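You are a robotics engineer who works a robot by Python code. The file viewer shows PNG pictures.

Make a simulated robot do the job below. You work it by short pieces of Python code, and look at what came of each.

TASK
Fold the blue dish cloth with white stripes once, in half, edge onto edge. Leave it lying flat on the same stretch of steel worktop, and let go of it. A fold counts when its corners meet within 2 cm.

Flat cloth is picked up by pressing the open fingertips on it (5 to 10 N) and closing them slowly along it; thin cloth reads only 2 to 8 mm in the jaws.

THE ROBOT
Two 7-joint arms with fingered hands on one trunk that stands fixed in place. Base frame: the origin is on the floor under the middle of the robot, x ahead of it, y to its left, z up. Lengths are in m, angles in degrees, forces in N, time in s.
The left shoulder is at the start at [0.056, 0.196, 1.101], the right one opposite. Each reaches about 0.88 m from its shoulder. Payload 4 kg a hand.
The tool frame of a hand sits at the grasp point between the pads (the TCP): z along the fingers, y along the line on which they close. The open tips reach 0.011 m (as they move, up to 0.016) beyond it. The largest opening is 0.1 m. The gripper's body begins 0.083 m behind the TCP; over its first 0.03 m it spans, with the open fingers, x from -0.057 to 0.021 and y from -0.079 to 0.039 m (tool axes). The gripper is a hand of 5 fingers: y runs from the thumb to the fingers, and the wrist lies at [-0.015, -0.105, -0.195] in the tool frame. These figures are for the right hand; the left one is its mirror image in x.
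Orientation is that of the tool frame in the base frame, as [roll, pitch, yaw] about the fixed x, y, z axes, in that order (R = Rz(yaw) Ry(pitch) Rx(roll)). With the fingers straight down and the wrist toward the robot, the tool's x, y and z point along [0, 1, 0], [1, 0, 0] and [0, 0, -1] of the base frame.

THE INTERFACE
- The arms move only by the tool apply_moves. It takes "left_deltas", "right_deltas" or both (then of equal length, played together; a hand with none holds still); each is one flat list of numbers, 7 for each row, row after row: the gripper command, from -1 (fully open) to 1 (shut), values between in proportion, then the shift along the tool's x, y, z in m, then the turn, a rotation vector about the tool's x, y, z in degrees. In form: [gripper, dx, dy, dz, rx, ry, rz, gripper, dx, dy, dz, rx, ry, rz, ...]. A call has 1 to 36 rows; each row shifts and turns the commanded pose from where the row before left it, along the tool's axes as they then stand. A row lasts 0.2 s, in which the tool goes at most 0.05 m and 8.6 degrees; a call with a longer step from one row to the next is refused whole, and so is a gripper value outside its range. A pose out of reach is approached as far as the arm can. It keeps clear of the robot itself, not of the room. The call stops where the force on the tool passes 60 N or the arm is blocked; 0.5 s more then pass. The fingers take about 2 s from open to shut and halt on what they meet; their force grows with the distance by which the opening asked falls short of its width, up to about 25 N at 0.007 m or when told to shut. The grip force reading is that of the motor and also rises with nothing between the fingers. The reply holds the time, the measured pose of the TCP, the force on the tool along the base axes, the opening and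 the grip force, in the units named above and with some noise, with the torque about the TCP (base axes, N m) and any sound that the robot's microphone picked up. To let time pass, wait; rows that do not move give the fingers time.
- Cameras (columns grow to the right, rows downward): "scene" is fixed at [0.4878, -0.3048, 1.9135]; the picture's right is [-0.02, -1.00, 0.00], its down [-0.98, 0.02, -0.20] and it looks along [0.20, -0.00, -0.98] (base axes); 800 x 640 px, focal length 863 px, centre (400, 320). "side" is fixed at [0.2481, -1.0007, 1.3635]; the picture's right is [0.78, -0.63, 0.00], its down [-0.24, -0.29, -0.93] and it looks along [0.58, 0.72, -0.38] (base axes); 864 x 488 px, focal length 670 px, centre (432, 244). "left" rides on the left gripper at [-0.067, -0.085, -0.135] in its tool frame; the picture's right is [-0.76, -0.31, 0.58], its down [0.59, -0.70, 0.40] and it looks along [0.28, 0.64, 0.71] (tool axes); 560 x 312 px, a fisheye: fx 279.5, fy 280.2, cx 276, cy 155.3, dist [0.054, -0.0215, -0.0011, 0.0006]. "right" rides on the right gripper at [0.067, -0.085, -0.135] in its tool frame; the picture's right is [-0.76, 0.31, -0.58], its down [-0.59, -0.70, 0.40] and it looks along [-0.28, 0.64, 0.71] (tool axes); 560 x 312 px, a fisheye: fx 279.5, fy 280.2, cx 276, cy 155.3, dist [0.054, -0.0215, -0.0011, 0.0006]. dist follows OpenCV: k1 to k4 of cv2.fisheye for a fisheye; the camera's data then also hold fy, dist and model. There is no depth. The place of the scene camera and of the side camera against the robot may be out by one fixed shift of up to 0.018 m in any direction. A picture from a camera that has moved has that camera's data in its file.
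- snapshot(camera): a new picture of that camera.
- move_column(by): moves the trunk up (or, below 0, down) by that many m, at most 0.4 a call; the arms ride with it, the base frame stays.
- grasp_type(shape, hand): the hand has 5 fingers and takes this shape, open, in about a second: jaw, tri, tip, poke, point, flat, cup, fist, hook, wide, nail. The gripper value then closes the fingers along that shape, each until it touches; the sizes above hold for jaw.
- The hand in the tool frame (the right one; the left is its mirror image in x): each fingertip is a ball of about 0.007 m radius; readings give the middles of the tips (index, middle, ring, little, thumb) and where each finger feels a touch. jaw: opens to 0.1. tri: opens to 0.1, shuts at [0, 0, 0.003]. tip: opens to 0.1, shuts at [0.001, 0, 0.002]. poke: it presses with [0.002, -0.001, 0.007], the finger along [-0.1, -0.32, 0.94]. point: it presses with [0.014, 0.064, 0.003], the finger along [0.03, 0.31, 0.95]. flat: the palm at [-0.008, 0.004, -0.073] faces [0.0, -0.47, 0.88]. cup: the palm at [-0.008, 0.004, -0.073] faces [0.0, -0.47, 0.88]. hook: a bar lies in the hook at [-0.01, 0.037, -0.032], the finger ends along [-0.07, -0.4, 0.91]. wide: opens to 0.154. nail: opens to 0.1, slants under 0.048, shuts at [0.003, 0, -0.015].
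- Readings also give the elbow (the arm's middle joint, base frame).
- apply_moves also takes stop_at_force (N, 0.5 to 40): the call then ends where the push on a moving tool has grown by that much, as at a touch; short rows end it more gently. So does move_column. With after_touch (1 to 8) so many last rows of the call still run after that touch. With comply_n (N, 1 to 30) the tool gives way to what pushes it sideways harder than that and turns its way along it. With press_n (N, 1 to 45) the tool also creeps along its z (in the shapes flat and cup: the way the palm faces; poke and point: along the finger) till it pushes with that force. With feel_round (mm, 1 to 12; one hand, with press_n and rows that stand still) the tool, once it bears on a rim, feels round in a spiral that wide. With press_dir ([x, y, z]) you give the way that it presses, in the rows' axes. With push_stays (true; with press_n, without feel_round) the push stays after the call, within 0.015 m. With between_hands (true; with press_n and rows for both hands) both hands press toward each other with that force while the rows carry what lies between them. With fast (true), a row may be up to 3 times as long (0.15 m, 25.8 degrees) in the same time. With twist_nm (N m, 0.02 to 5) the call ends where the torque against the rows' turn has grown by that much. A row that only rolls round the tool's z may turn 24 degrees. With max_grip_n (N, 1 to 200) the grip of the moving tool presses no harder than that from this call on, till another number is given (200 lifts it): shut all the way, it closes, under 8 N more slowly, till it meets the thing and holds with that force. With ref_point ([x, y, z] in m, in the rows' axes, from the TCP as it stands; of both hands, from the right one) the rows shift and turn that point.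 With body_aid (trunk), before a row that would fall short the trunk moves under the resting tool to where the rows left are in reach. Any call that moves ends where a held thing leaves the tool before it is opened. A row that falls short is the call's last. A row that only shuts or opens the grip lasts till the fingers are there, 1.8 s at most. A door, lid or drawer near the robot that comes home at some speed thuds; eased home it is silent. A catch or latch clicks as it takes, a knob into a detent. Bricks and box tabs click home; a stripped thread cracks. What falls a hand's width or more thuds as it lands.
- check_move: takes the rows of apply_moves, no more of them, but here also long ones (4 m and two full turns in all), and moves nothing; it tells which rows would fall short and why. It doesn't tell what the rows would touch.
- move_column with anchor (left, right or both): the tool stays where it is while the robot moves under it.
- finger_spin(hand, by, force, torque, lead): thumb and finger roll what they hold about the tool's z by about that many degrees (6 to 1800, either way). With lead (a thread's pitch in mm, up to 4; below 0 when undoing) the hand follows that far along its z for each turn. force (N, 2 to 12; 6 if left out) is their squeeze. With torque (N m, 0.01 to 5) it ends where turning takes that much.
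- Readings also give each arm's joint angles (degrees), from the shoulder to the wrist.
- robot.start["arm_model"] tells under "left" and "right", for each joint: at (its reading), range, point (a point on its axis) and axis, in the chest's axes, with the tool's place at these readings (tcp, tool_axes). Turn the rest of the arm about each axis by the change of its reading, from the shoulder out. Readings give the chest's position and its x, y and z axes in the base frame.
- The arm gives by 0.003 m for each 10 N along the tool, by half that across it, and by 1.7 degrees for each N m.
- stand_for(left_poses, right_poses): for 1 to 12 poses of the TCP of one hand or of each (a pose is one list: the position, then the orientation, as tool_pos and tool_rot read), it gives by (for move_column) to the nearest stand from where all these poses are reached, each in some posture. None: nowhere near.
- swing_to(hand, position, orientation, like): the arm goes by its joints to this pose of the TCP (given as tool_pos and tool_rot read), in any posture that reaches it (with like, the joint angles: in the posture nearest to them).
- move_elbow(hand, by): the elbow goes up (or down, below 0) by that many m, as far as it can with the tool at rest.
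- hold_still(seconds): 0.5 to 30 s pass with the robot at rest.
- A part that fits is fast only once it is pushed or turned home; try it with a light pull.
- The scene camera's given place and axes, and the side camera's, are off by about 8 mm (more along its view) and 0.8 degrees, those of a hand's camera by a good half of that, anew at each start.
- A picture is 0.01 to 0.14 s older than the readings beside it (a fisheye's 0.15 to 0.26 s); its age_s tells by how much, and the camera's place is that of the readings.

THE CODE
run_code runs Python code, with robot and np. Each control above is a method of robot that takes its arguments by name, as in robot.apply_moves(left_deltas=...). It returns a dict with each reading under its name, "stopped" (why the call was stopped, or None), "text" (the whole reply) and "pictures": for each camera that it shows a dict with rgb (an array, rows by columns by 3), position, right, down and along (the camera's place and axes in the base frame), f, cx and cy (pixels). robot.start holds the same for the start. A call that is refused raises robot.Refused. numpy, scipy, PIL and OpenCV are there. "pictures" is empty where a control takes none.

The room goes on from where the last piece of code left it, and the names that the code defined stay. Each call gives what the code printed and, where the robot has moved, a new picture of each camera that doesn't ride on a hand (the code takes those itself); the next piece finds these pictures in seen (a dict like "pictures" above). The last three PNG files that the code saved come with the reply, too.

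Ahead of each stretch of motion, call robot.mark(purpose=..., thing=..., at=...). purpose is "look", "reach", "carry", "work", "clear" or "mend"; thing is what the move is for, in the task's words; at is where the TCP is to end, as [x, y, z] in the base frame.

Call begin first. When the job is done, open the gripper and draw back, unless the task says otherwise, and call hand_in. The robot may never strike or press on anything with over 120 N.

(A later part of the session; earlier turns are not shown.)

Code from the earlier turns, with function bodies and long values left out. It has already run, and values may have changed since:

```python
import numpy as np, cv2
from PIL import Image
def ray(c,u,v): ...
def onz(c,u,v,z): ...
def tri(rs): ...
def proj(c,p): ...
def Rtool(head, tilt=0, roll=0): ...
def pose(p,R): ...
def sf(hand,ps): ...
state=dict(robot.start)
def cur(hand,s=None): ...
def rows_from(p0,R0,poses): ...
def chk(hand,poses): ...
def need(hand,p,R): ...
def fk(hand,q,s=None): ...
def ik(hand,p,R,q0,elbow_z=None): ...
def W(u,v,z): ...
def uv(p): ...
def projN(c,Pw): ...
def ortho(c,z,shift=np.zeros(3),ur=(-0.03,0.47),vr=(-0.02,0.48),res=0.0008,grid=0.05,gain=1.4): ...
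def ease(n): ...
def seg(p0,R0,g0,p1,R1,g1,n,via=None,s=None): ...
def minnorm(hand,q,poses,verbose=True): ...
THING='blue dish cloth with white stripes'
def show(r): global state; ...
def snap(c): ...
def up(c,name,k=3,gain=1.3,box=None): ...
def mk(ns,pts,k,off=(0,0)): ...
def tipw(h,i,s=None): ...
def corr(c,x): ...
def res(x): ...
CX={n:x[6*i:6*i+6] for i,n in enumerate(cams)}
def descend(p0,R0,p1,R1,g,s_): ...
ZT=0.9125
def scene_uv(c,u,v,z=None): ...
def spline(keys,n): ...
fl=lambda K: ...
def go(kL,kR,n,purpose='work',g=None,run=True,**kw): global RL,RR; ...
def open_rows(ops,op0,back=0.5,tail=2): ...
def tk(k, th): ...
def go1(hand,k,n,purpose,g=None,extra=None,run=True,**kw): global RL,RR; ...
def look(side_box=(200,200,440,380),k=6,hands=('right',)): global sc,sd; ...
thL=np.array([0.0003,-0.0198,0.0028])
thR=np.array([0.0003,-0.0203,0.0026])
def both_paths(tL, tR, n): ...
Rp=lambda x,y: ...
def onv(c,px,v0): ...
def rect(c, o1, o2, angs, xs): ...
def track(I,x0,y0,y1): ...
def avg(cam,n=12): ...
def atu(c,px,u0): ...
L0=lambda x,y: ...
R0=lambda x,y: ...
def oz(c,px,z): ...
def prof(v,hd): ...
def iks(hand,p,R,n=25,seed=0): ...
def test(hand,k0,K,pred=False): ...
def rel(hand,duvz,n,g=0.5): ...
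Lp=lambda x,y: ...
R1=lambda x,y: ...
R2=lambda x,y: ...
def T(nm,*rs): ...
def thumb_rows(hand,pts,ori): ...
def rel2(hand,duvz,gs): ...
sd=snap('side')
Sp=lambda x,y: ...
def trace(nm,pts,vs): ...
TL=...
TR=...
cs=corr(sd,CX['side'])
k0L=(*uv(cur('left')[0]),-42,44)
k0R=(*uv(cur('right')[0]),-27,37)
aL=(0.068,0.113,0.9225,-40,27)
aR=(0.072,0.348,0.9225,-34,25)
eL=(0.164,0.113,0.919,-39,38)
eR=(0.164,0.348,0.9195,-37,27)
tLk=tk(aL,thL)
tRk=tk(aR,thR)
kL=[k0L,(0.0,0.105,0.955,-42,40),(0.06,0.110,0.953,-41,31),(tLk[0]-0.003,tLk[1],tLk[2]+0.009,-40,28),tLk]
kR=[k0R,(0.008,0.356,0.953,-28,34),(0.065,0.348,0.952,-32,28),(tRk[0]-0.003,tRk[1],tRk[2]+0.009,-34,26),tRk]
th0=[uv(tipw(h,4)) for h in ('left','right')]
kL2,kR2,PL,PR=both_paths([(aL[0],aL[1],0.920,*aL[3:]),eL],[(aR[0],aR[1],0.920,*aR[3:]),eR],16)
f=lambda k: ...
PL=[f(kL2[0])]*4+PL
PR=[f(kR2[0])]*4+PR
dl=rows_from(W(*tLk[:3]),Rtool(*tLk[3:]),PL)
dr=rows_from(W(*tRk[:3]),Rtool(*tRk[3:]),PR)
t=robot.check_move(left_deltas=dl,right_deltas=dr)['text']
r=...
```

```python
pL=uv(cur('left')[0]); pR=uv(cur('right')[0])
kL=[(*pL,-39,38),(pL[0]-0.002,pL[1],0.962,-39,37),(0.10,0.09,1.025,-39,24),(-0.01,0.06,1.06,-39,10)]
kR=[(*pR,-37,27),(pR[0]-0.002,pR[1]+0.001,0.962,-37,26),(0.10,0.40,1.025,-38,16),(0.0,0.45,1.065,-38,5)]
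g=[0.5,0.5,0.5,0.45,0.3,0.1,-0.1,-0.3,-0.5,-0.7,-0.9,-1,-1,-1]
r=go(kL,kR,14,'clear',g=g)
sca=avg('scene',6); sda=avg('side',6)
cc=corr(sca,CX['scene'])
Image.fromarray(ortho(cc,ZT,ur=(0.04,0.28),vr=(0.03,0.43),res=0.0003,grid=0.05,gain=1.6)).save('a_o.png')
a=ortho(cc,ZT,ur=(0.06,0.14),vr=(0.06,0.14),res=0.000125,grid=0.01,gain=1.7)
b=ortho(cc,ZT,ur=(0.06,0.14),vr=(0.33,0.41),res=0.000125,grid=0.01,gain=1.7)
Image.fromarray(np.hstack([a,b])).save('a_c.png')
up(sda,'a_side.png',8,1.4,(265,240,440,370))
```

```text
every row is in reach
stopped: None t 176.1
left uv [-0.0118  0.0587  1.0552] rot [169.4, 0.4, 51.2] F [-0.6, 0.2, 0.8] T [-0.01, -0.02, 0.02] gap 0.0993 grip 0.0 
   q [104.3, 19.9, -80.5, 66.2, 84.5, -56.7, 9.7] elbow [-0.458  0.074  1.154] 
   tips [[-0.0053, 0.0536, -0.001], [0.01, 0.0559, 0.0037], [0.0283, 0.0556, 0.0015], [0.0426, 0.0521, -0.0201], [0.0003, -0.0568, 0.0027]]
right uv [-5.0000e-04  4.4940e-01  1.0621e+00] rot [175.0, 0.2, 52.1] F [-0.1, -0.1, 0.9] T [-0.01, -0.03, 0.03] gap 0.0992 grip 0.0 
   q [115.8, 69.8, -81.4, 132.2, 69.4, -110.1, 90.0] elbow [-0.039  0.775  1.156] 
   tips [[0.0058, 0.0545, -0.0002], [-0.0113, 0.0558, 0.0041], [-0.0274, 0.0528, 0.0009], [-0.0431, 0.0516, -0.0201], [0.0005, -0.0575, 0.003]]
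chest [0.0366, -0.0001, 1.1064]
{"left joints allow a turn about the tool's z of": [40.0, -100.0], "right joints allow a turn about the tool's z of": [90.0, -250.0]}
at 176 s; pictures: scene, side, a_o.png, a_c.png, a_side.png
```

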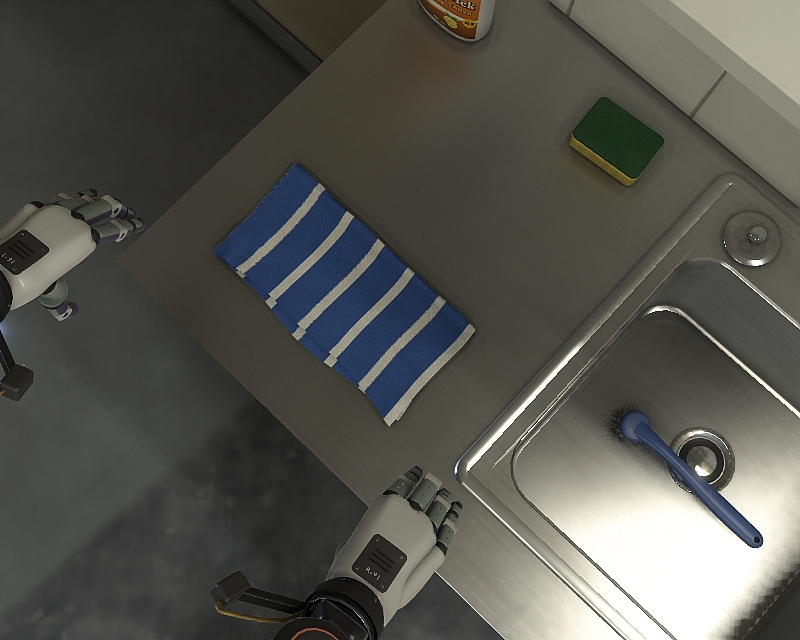

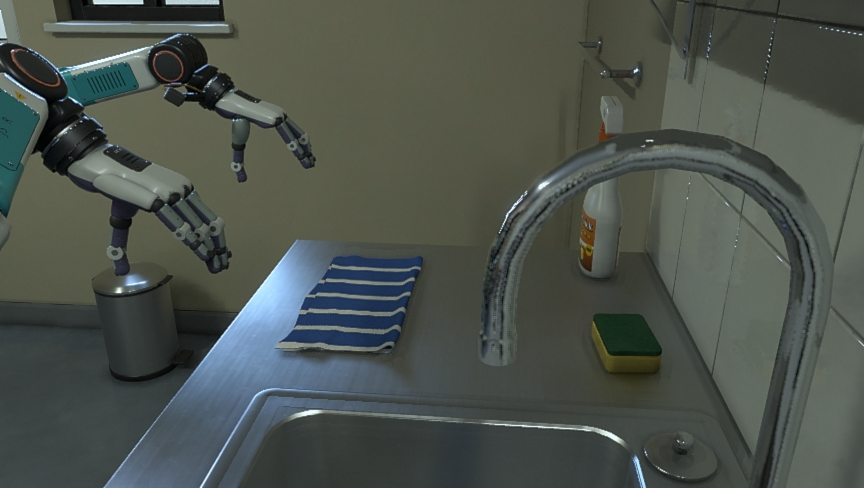

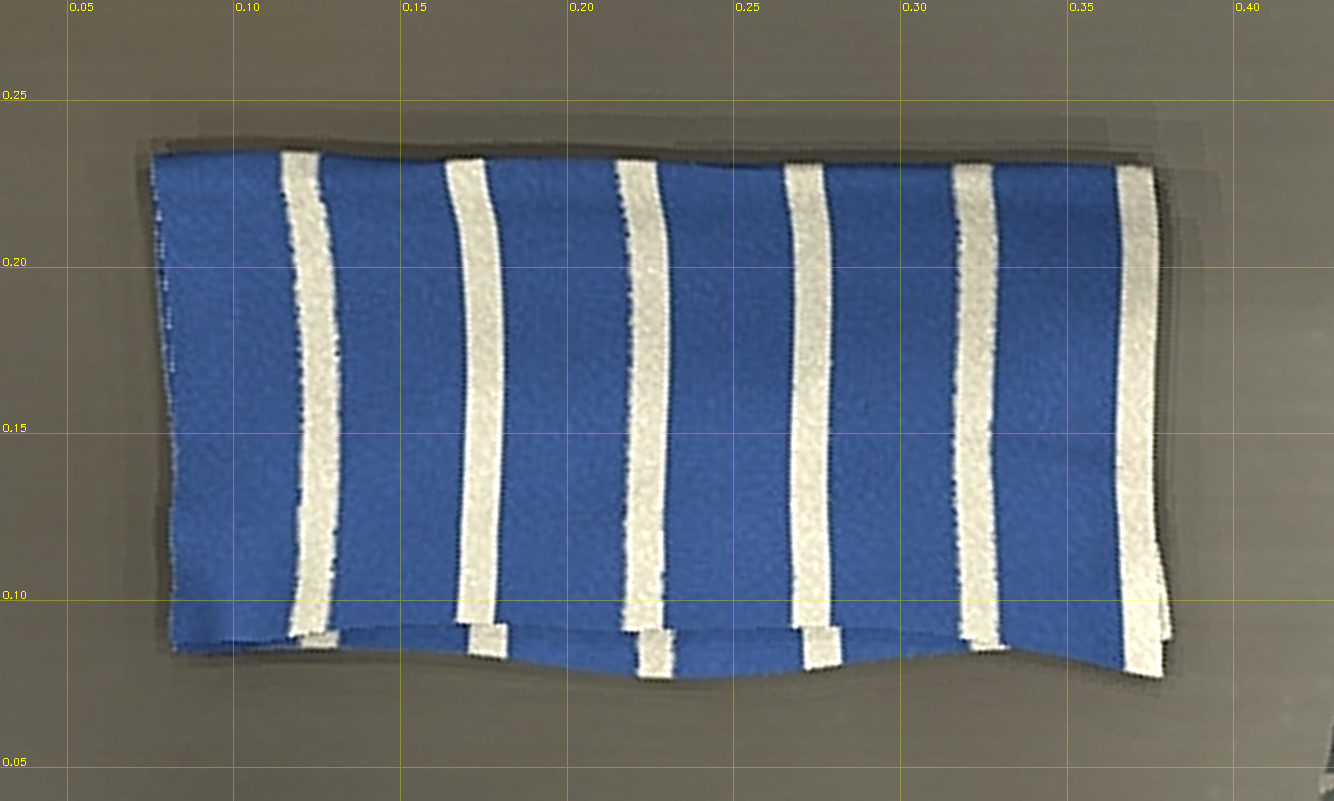

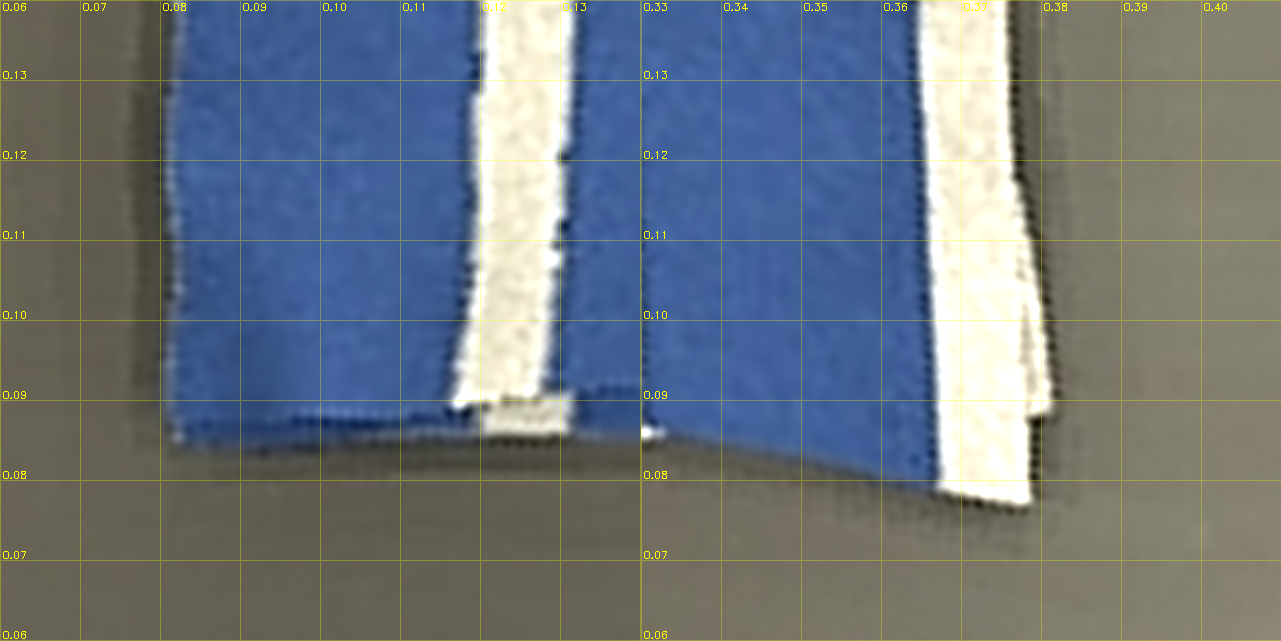

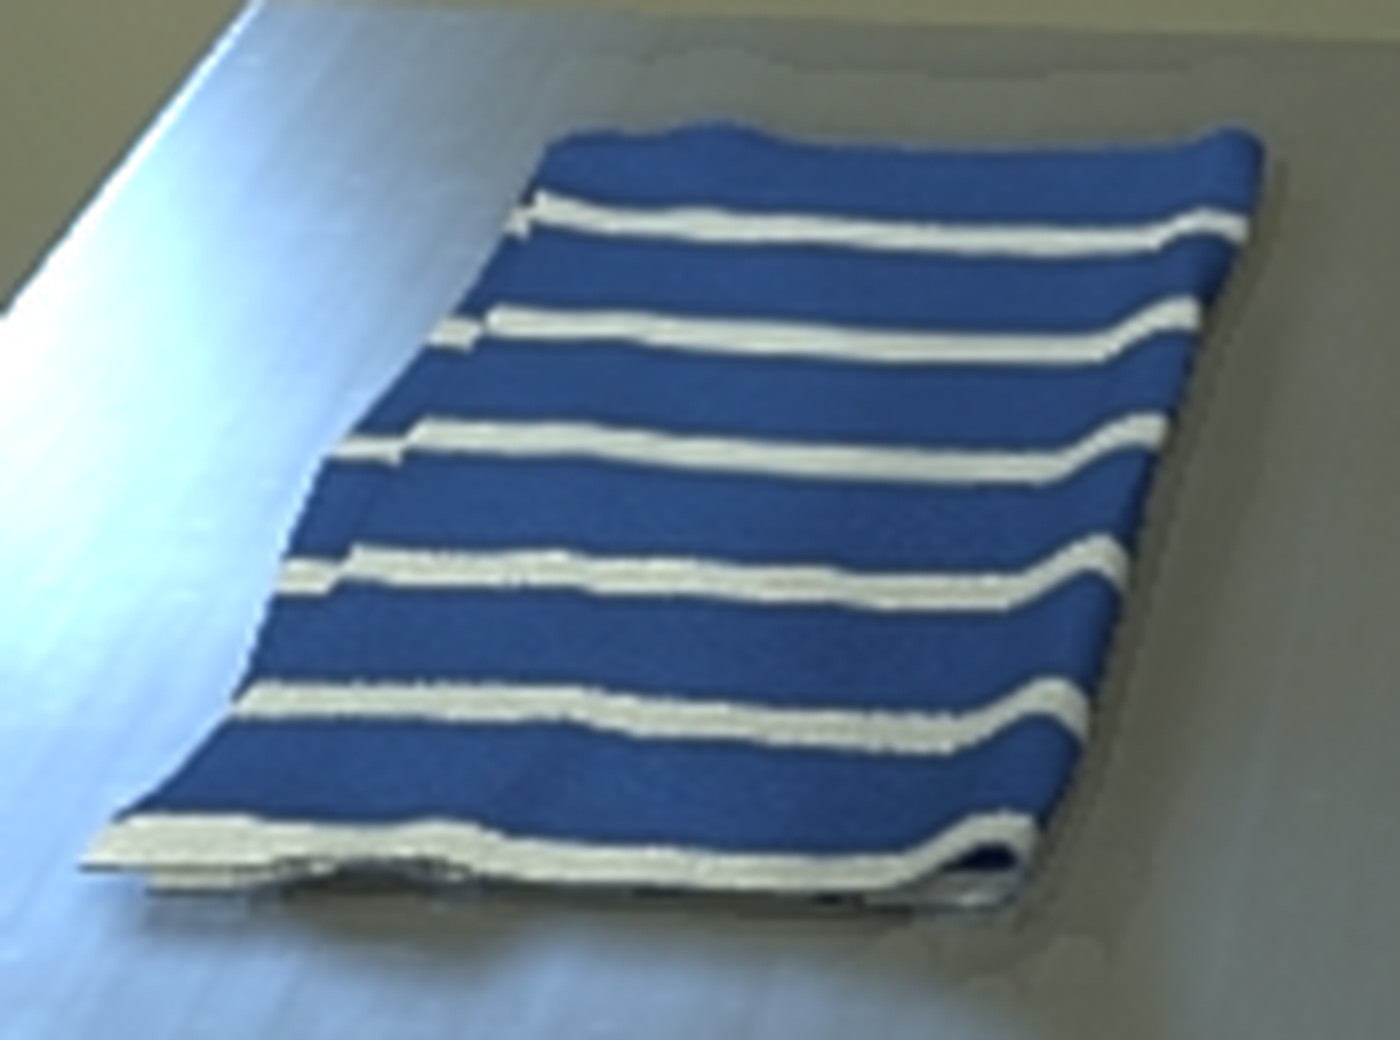

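```python
s0=robot.start['pictures']
row=lambda cam,cur_:np.hstack([s0[cam]['rgb'],cur_['rgb'].astype(np.uint8)])
a=row('scene',sca); b=row('side',sda); b=cv2.resize(b,(a.shape[1],int(b.shape[0]*a.shape[1]/b.shape[1])))
Image.fromarray(np.vstack([a,b])).save('a_cmp.png')
```

```text
at 176 s; pictures: a_cmp.png
```

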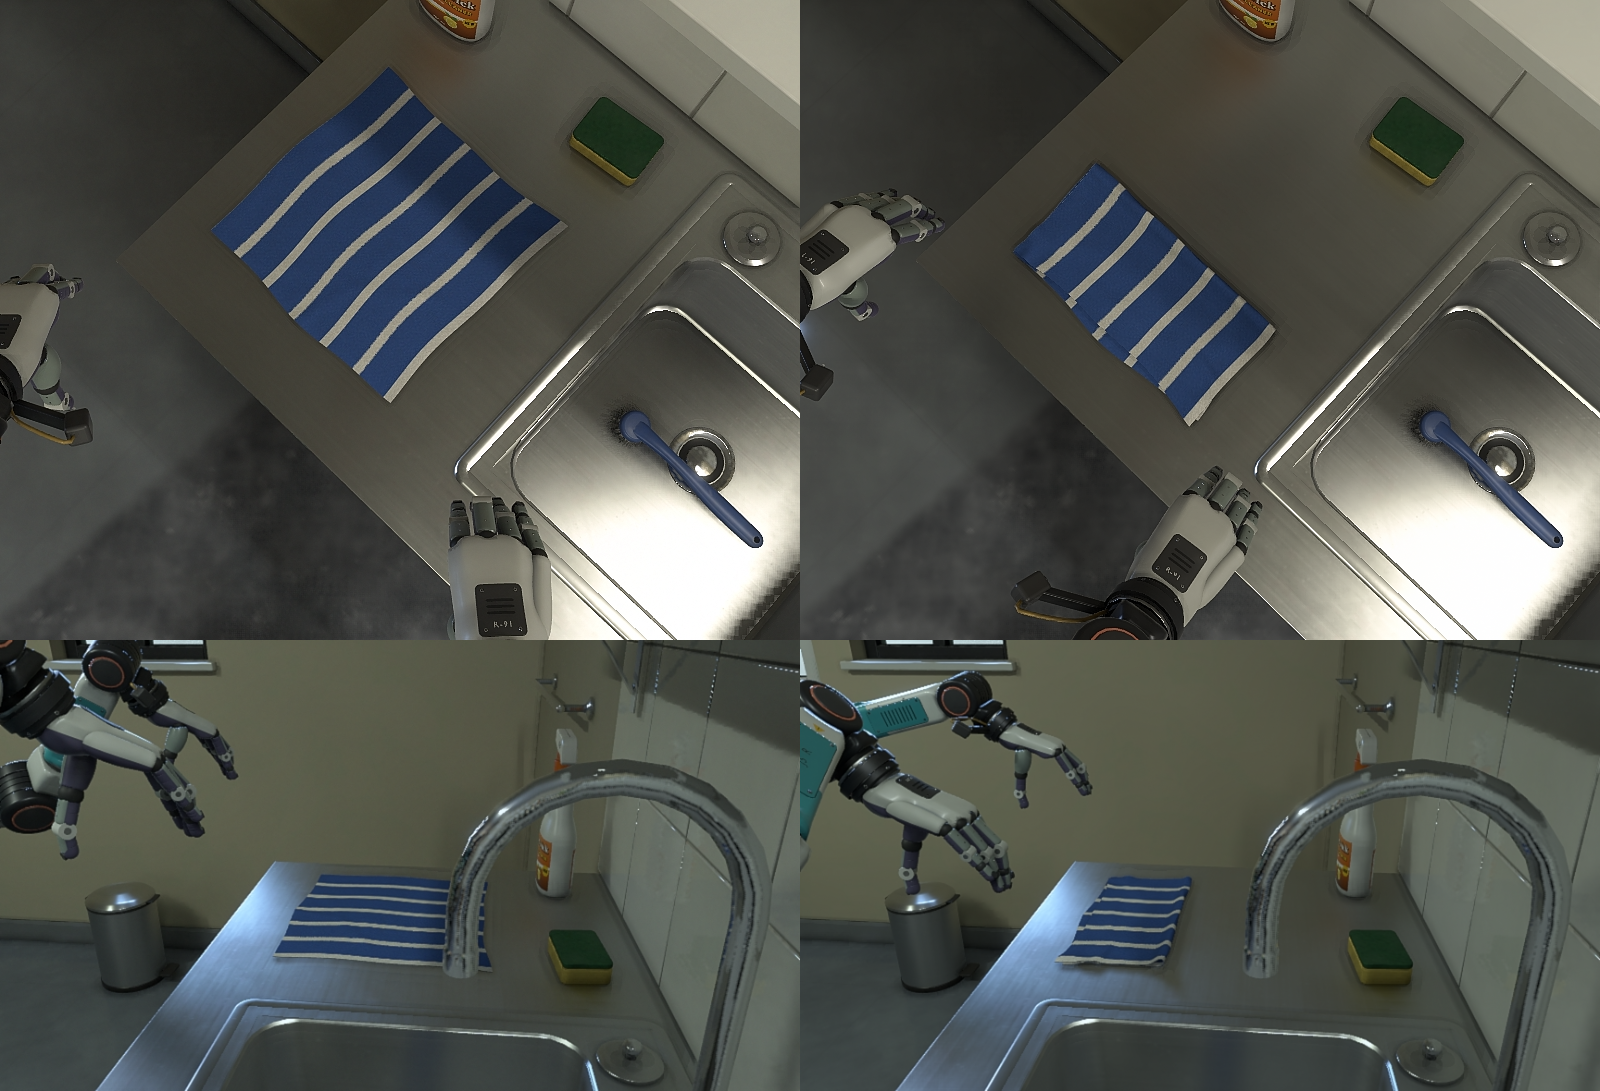

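Request:
hand_in()

```text
Handed in.
```

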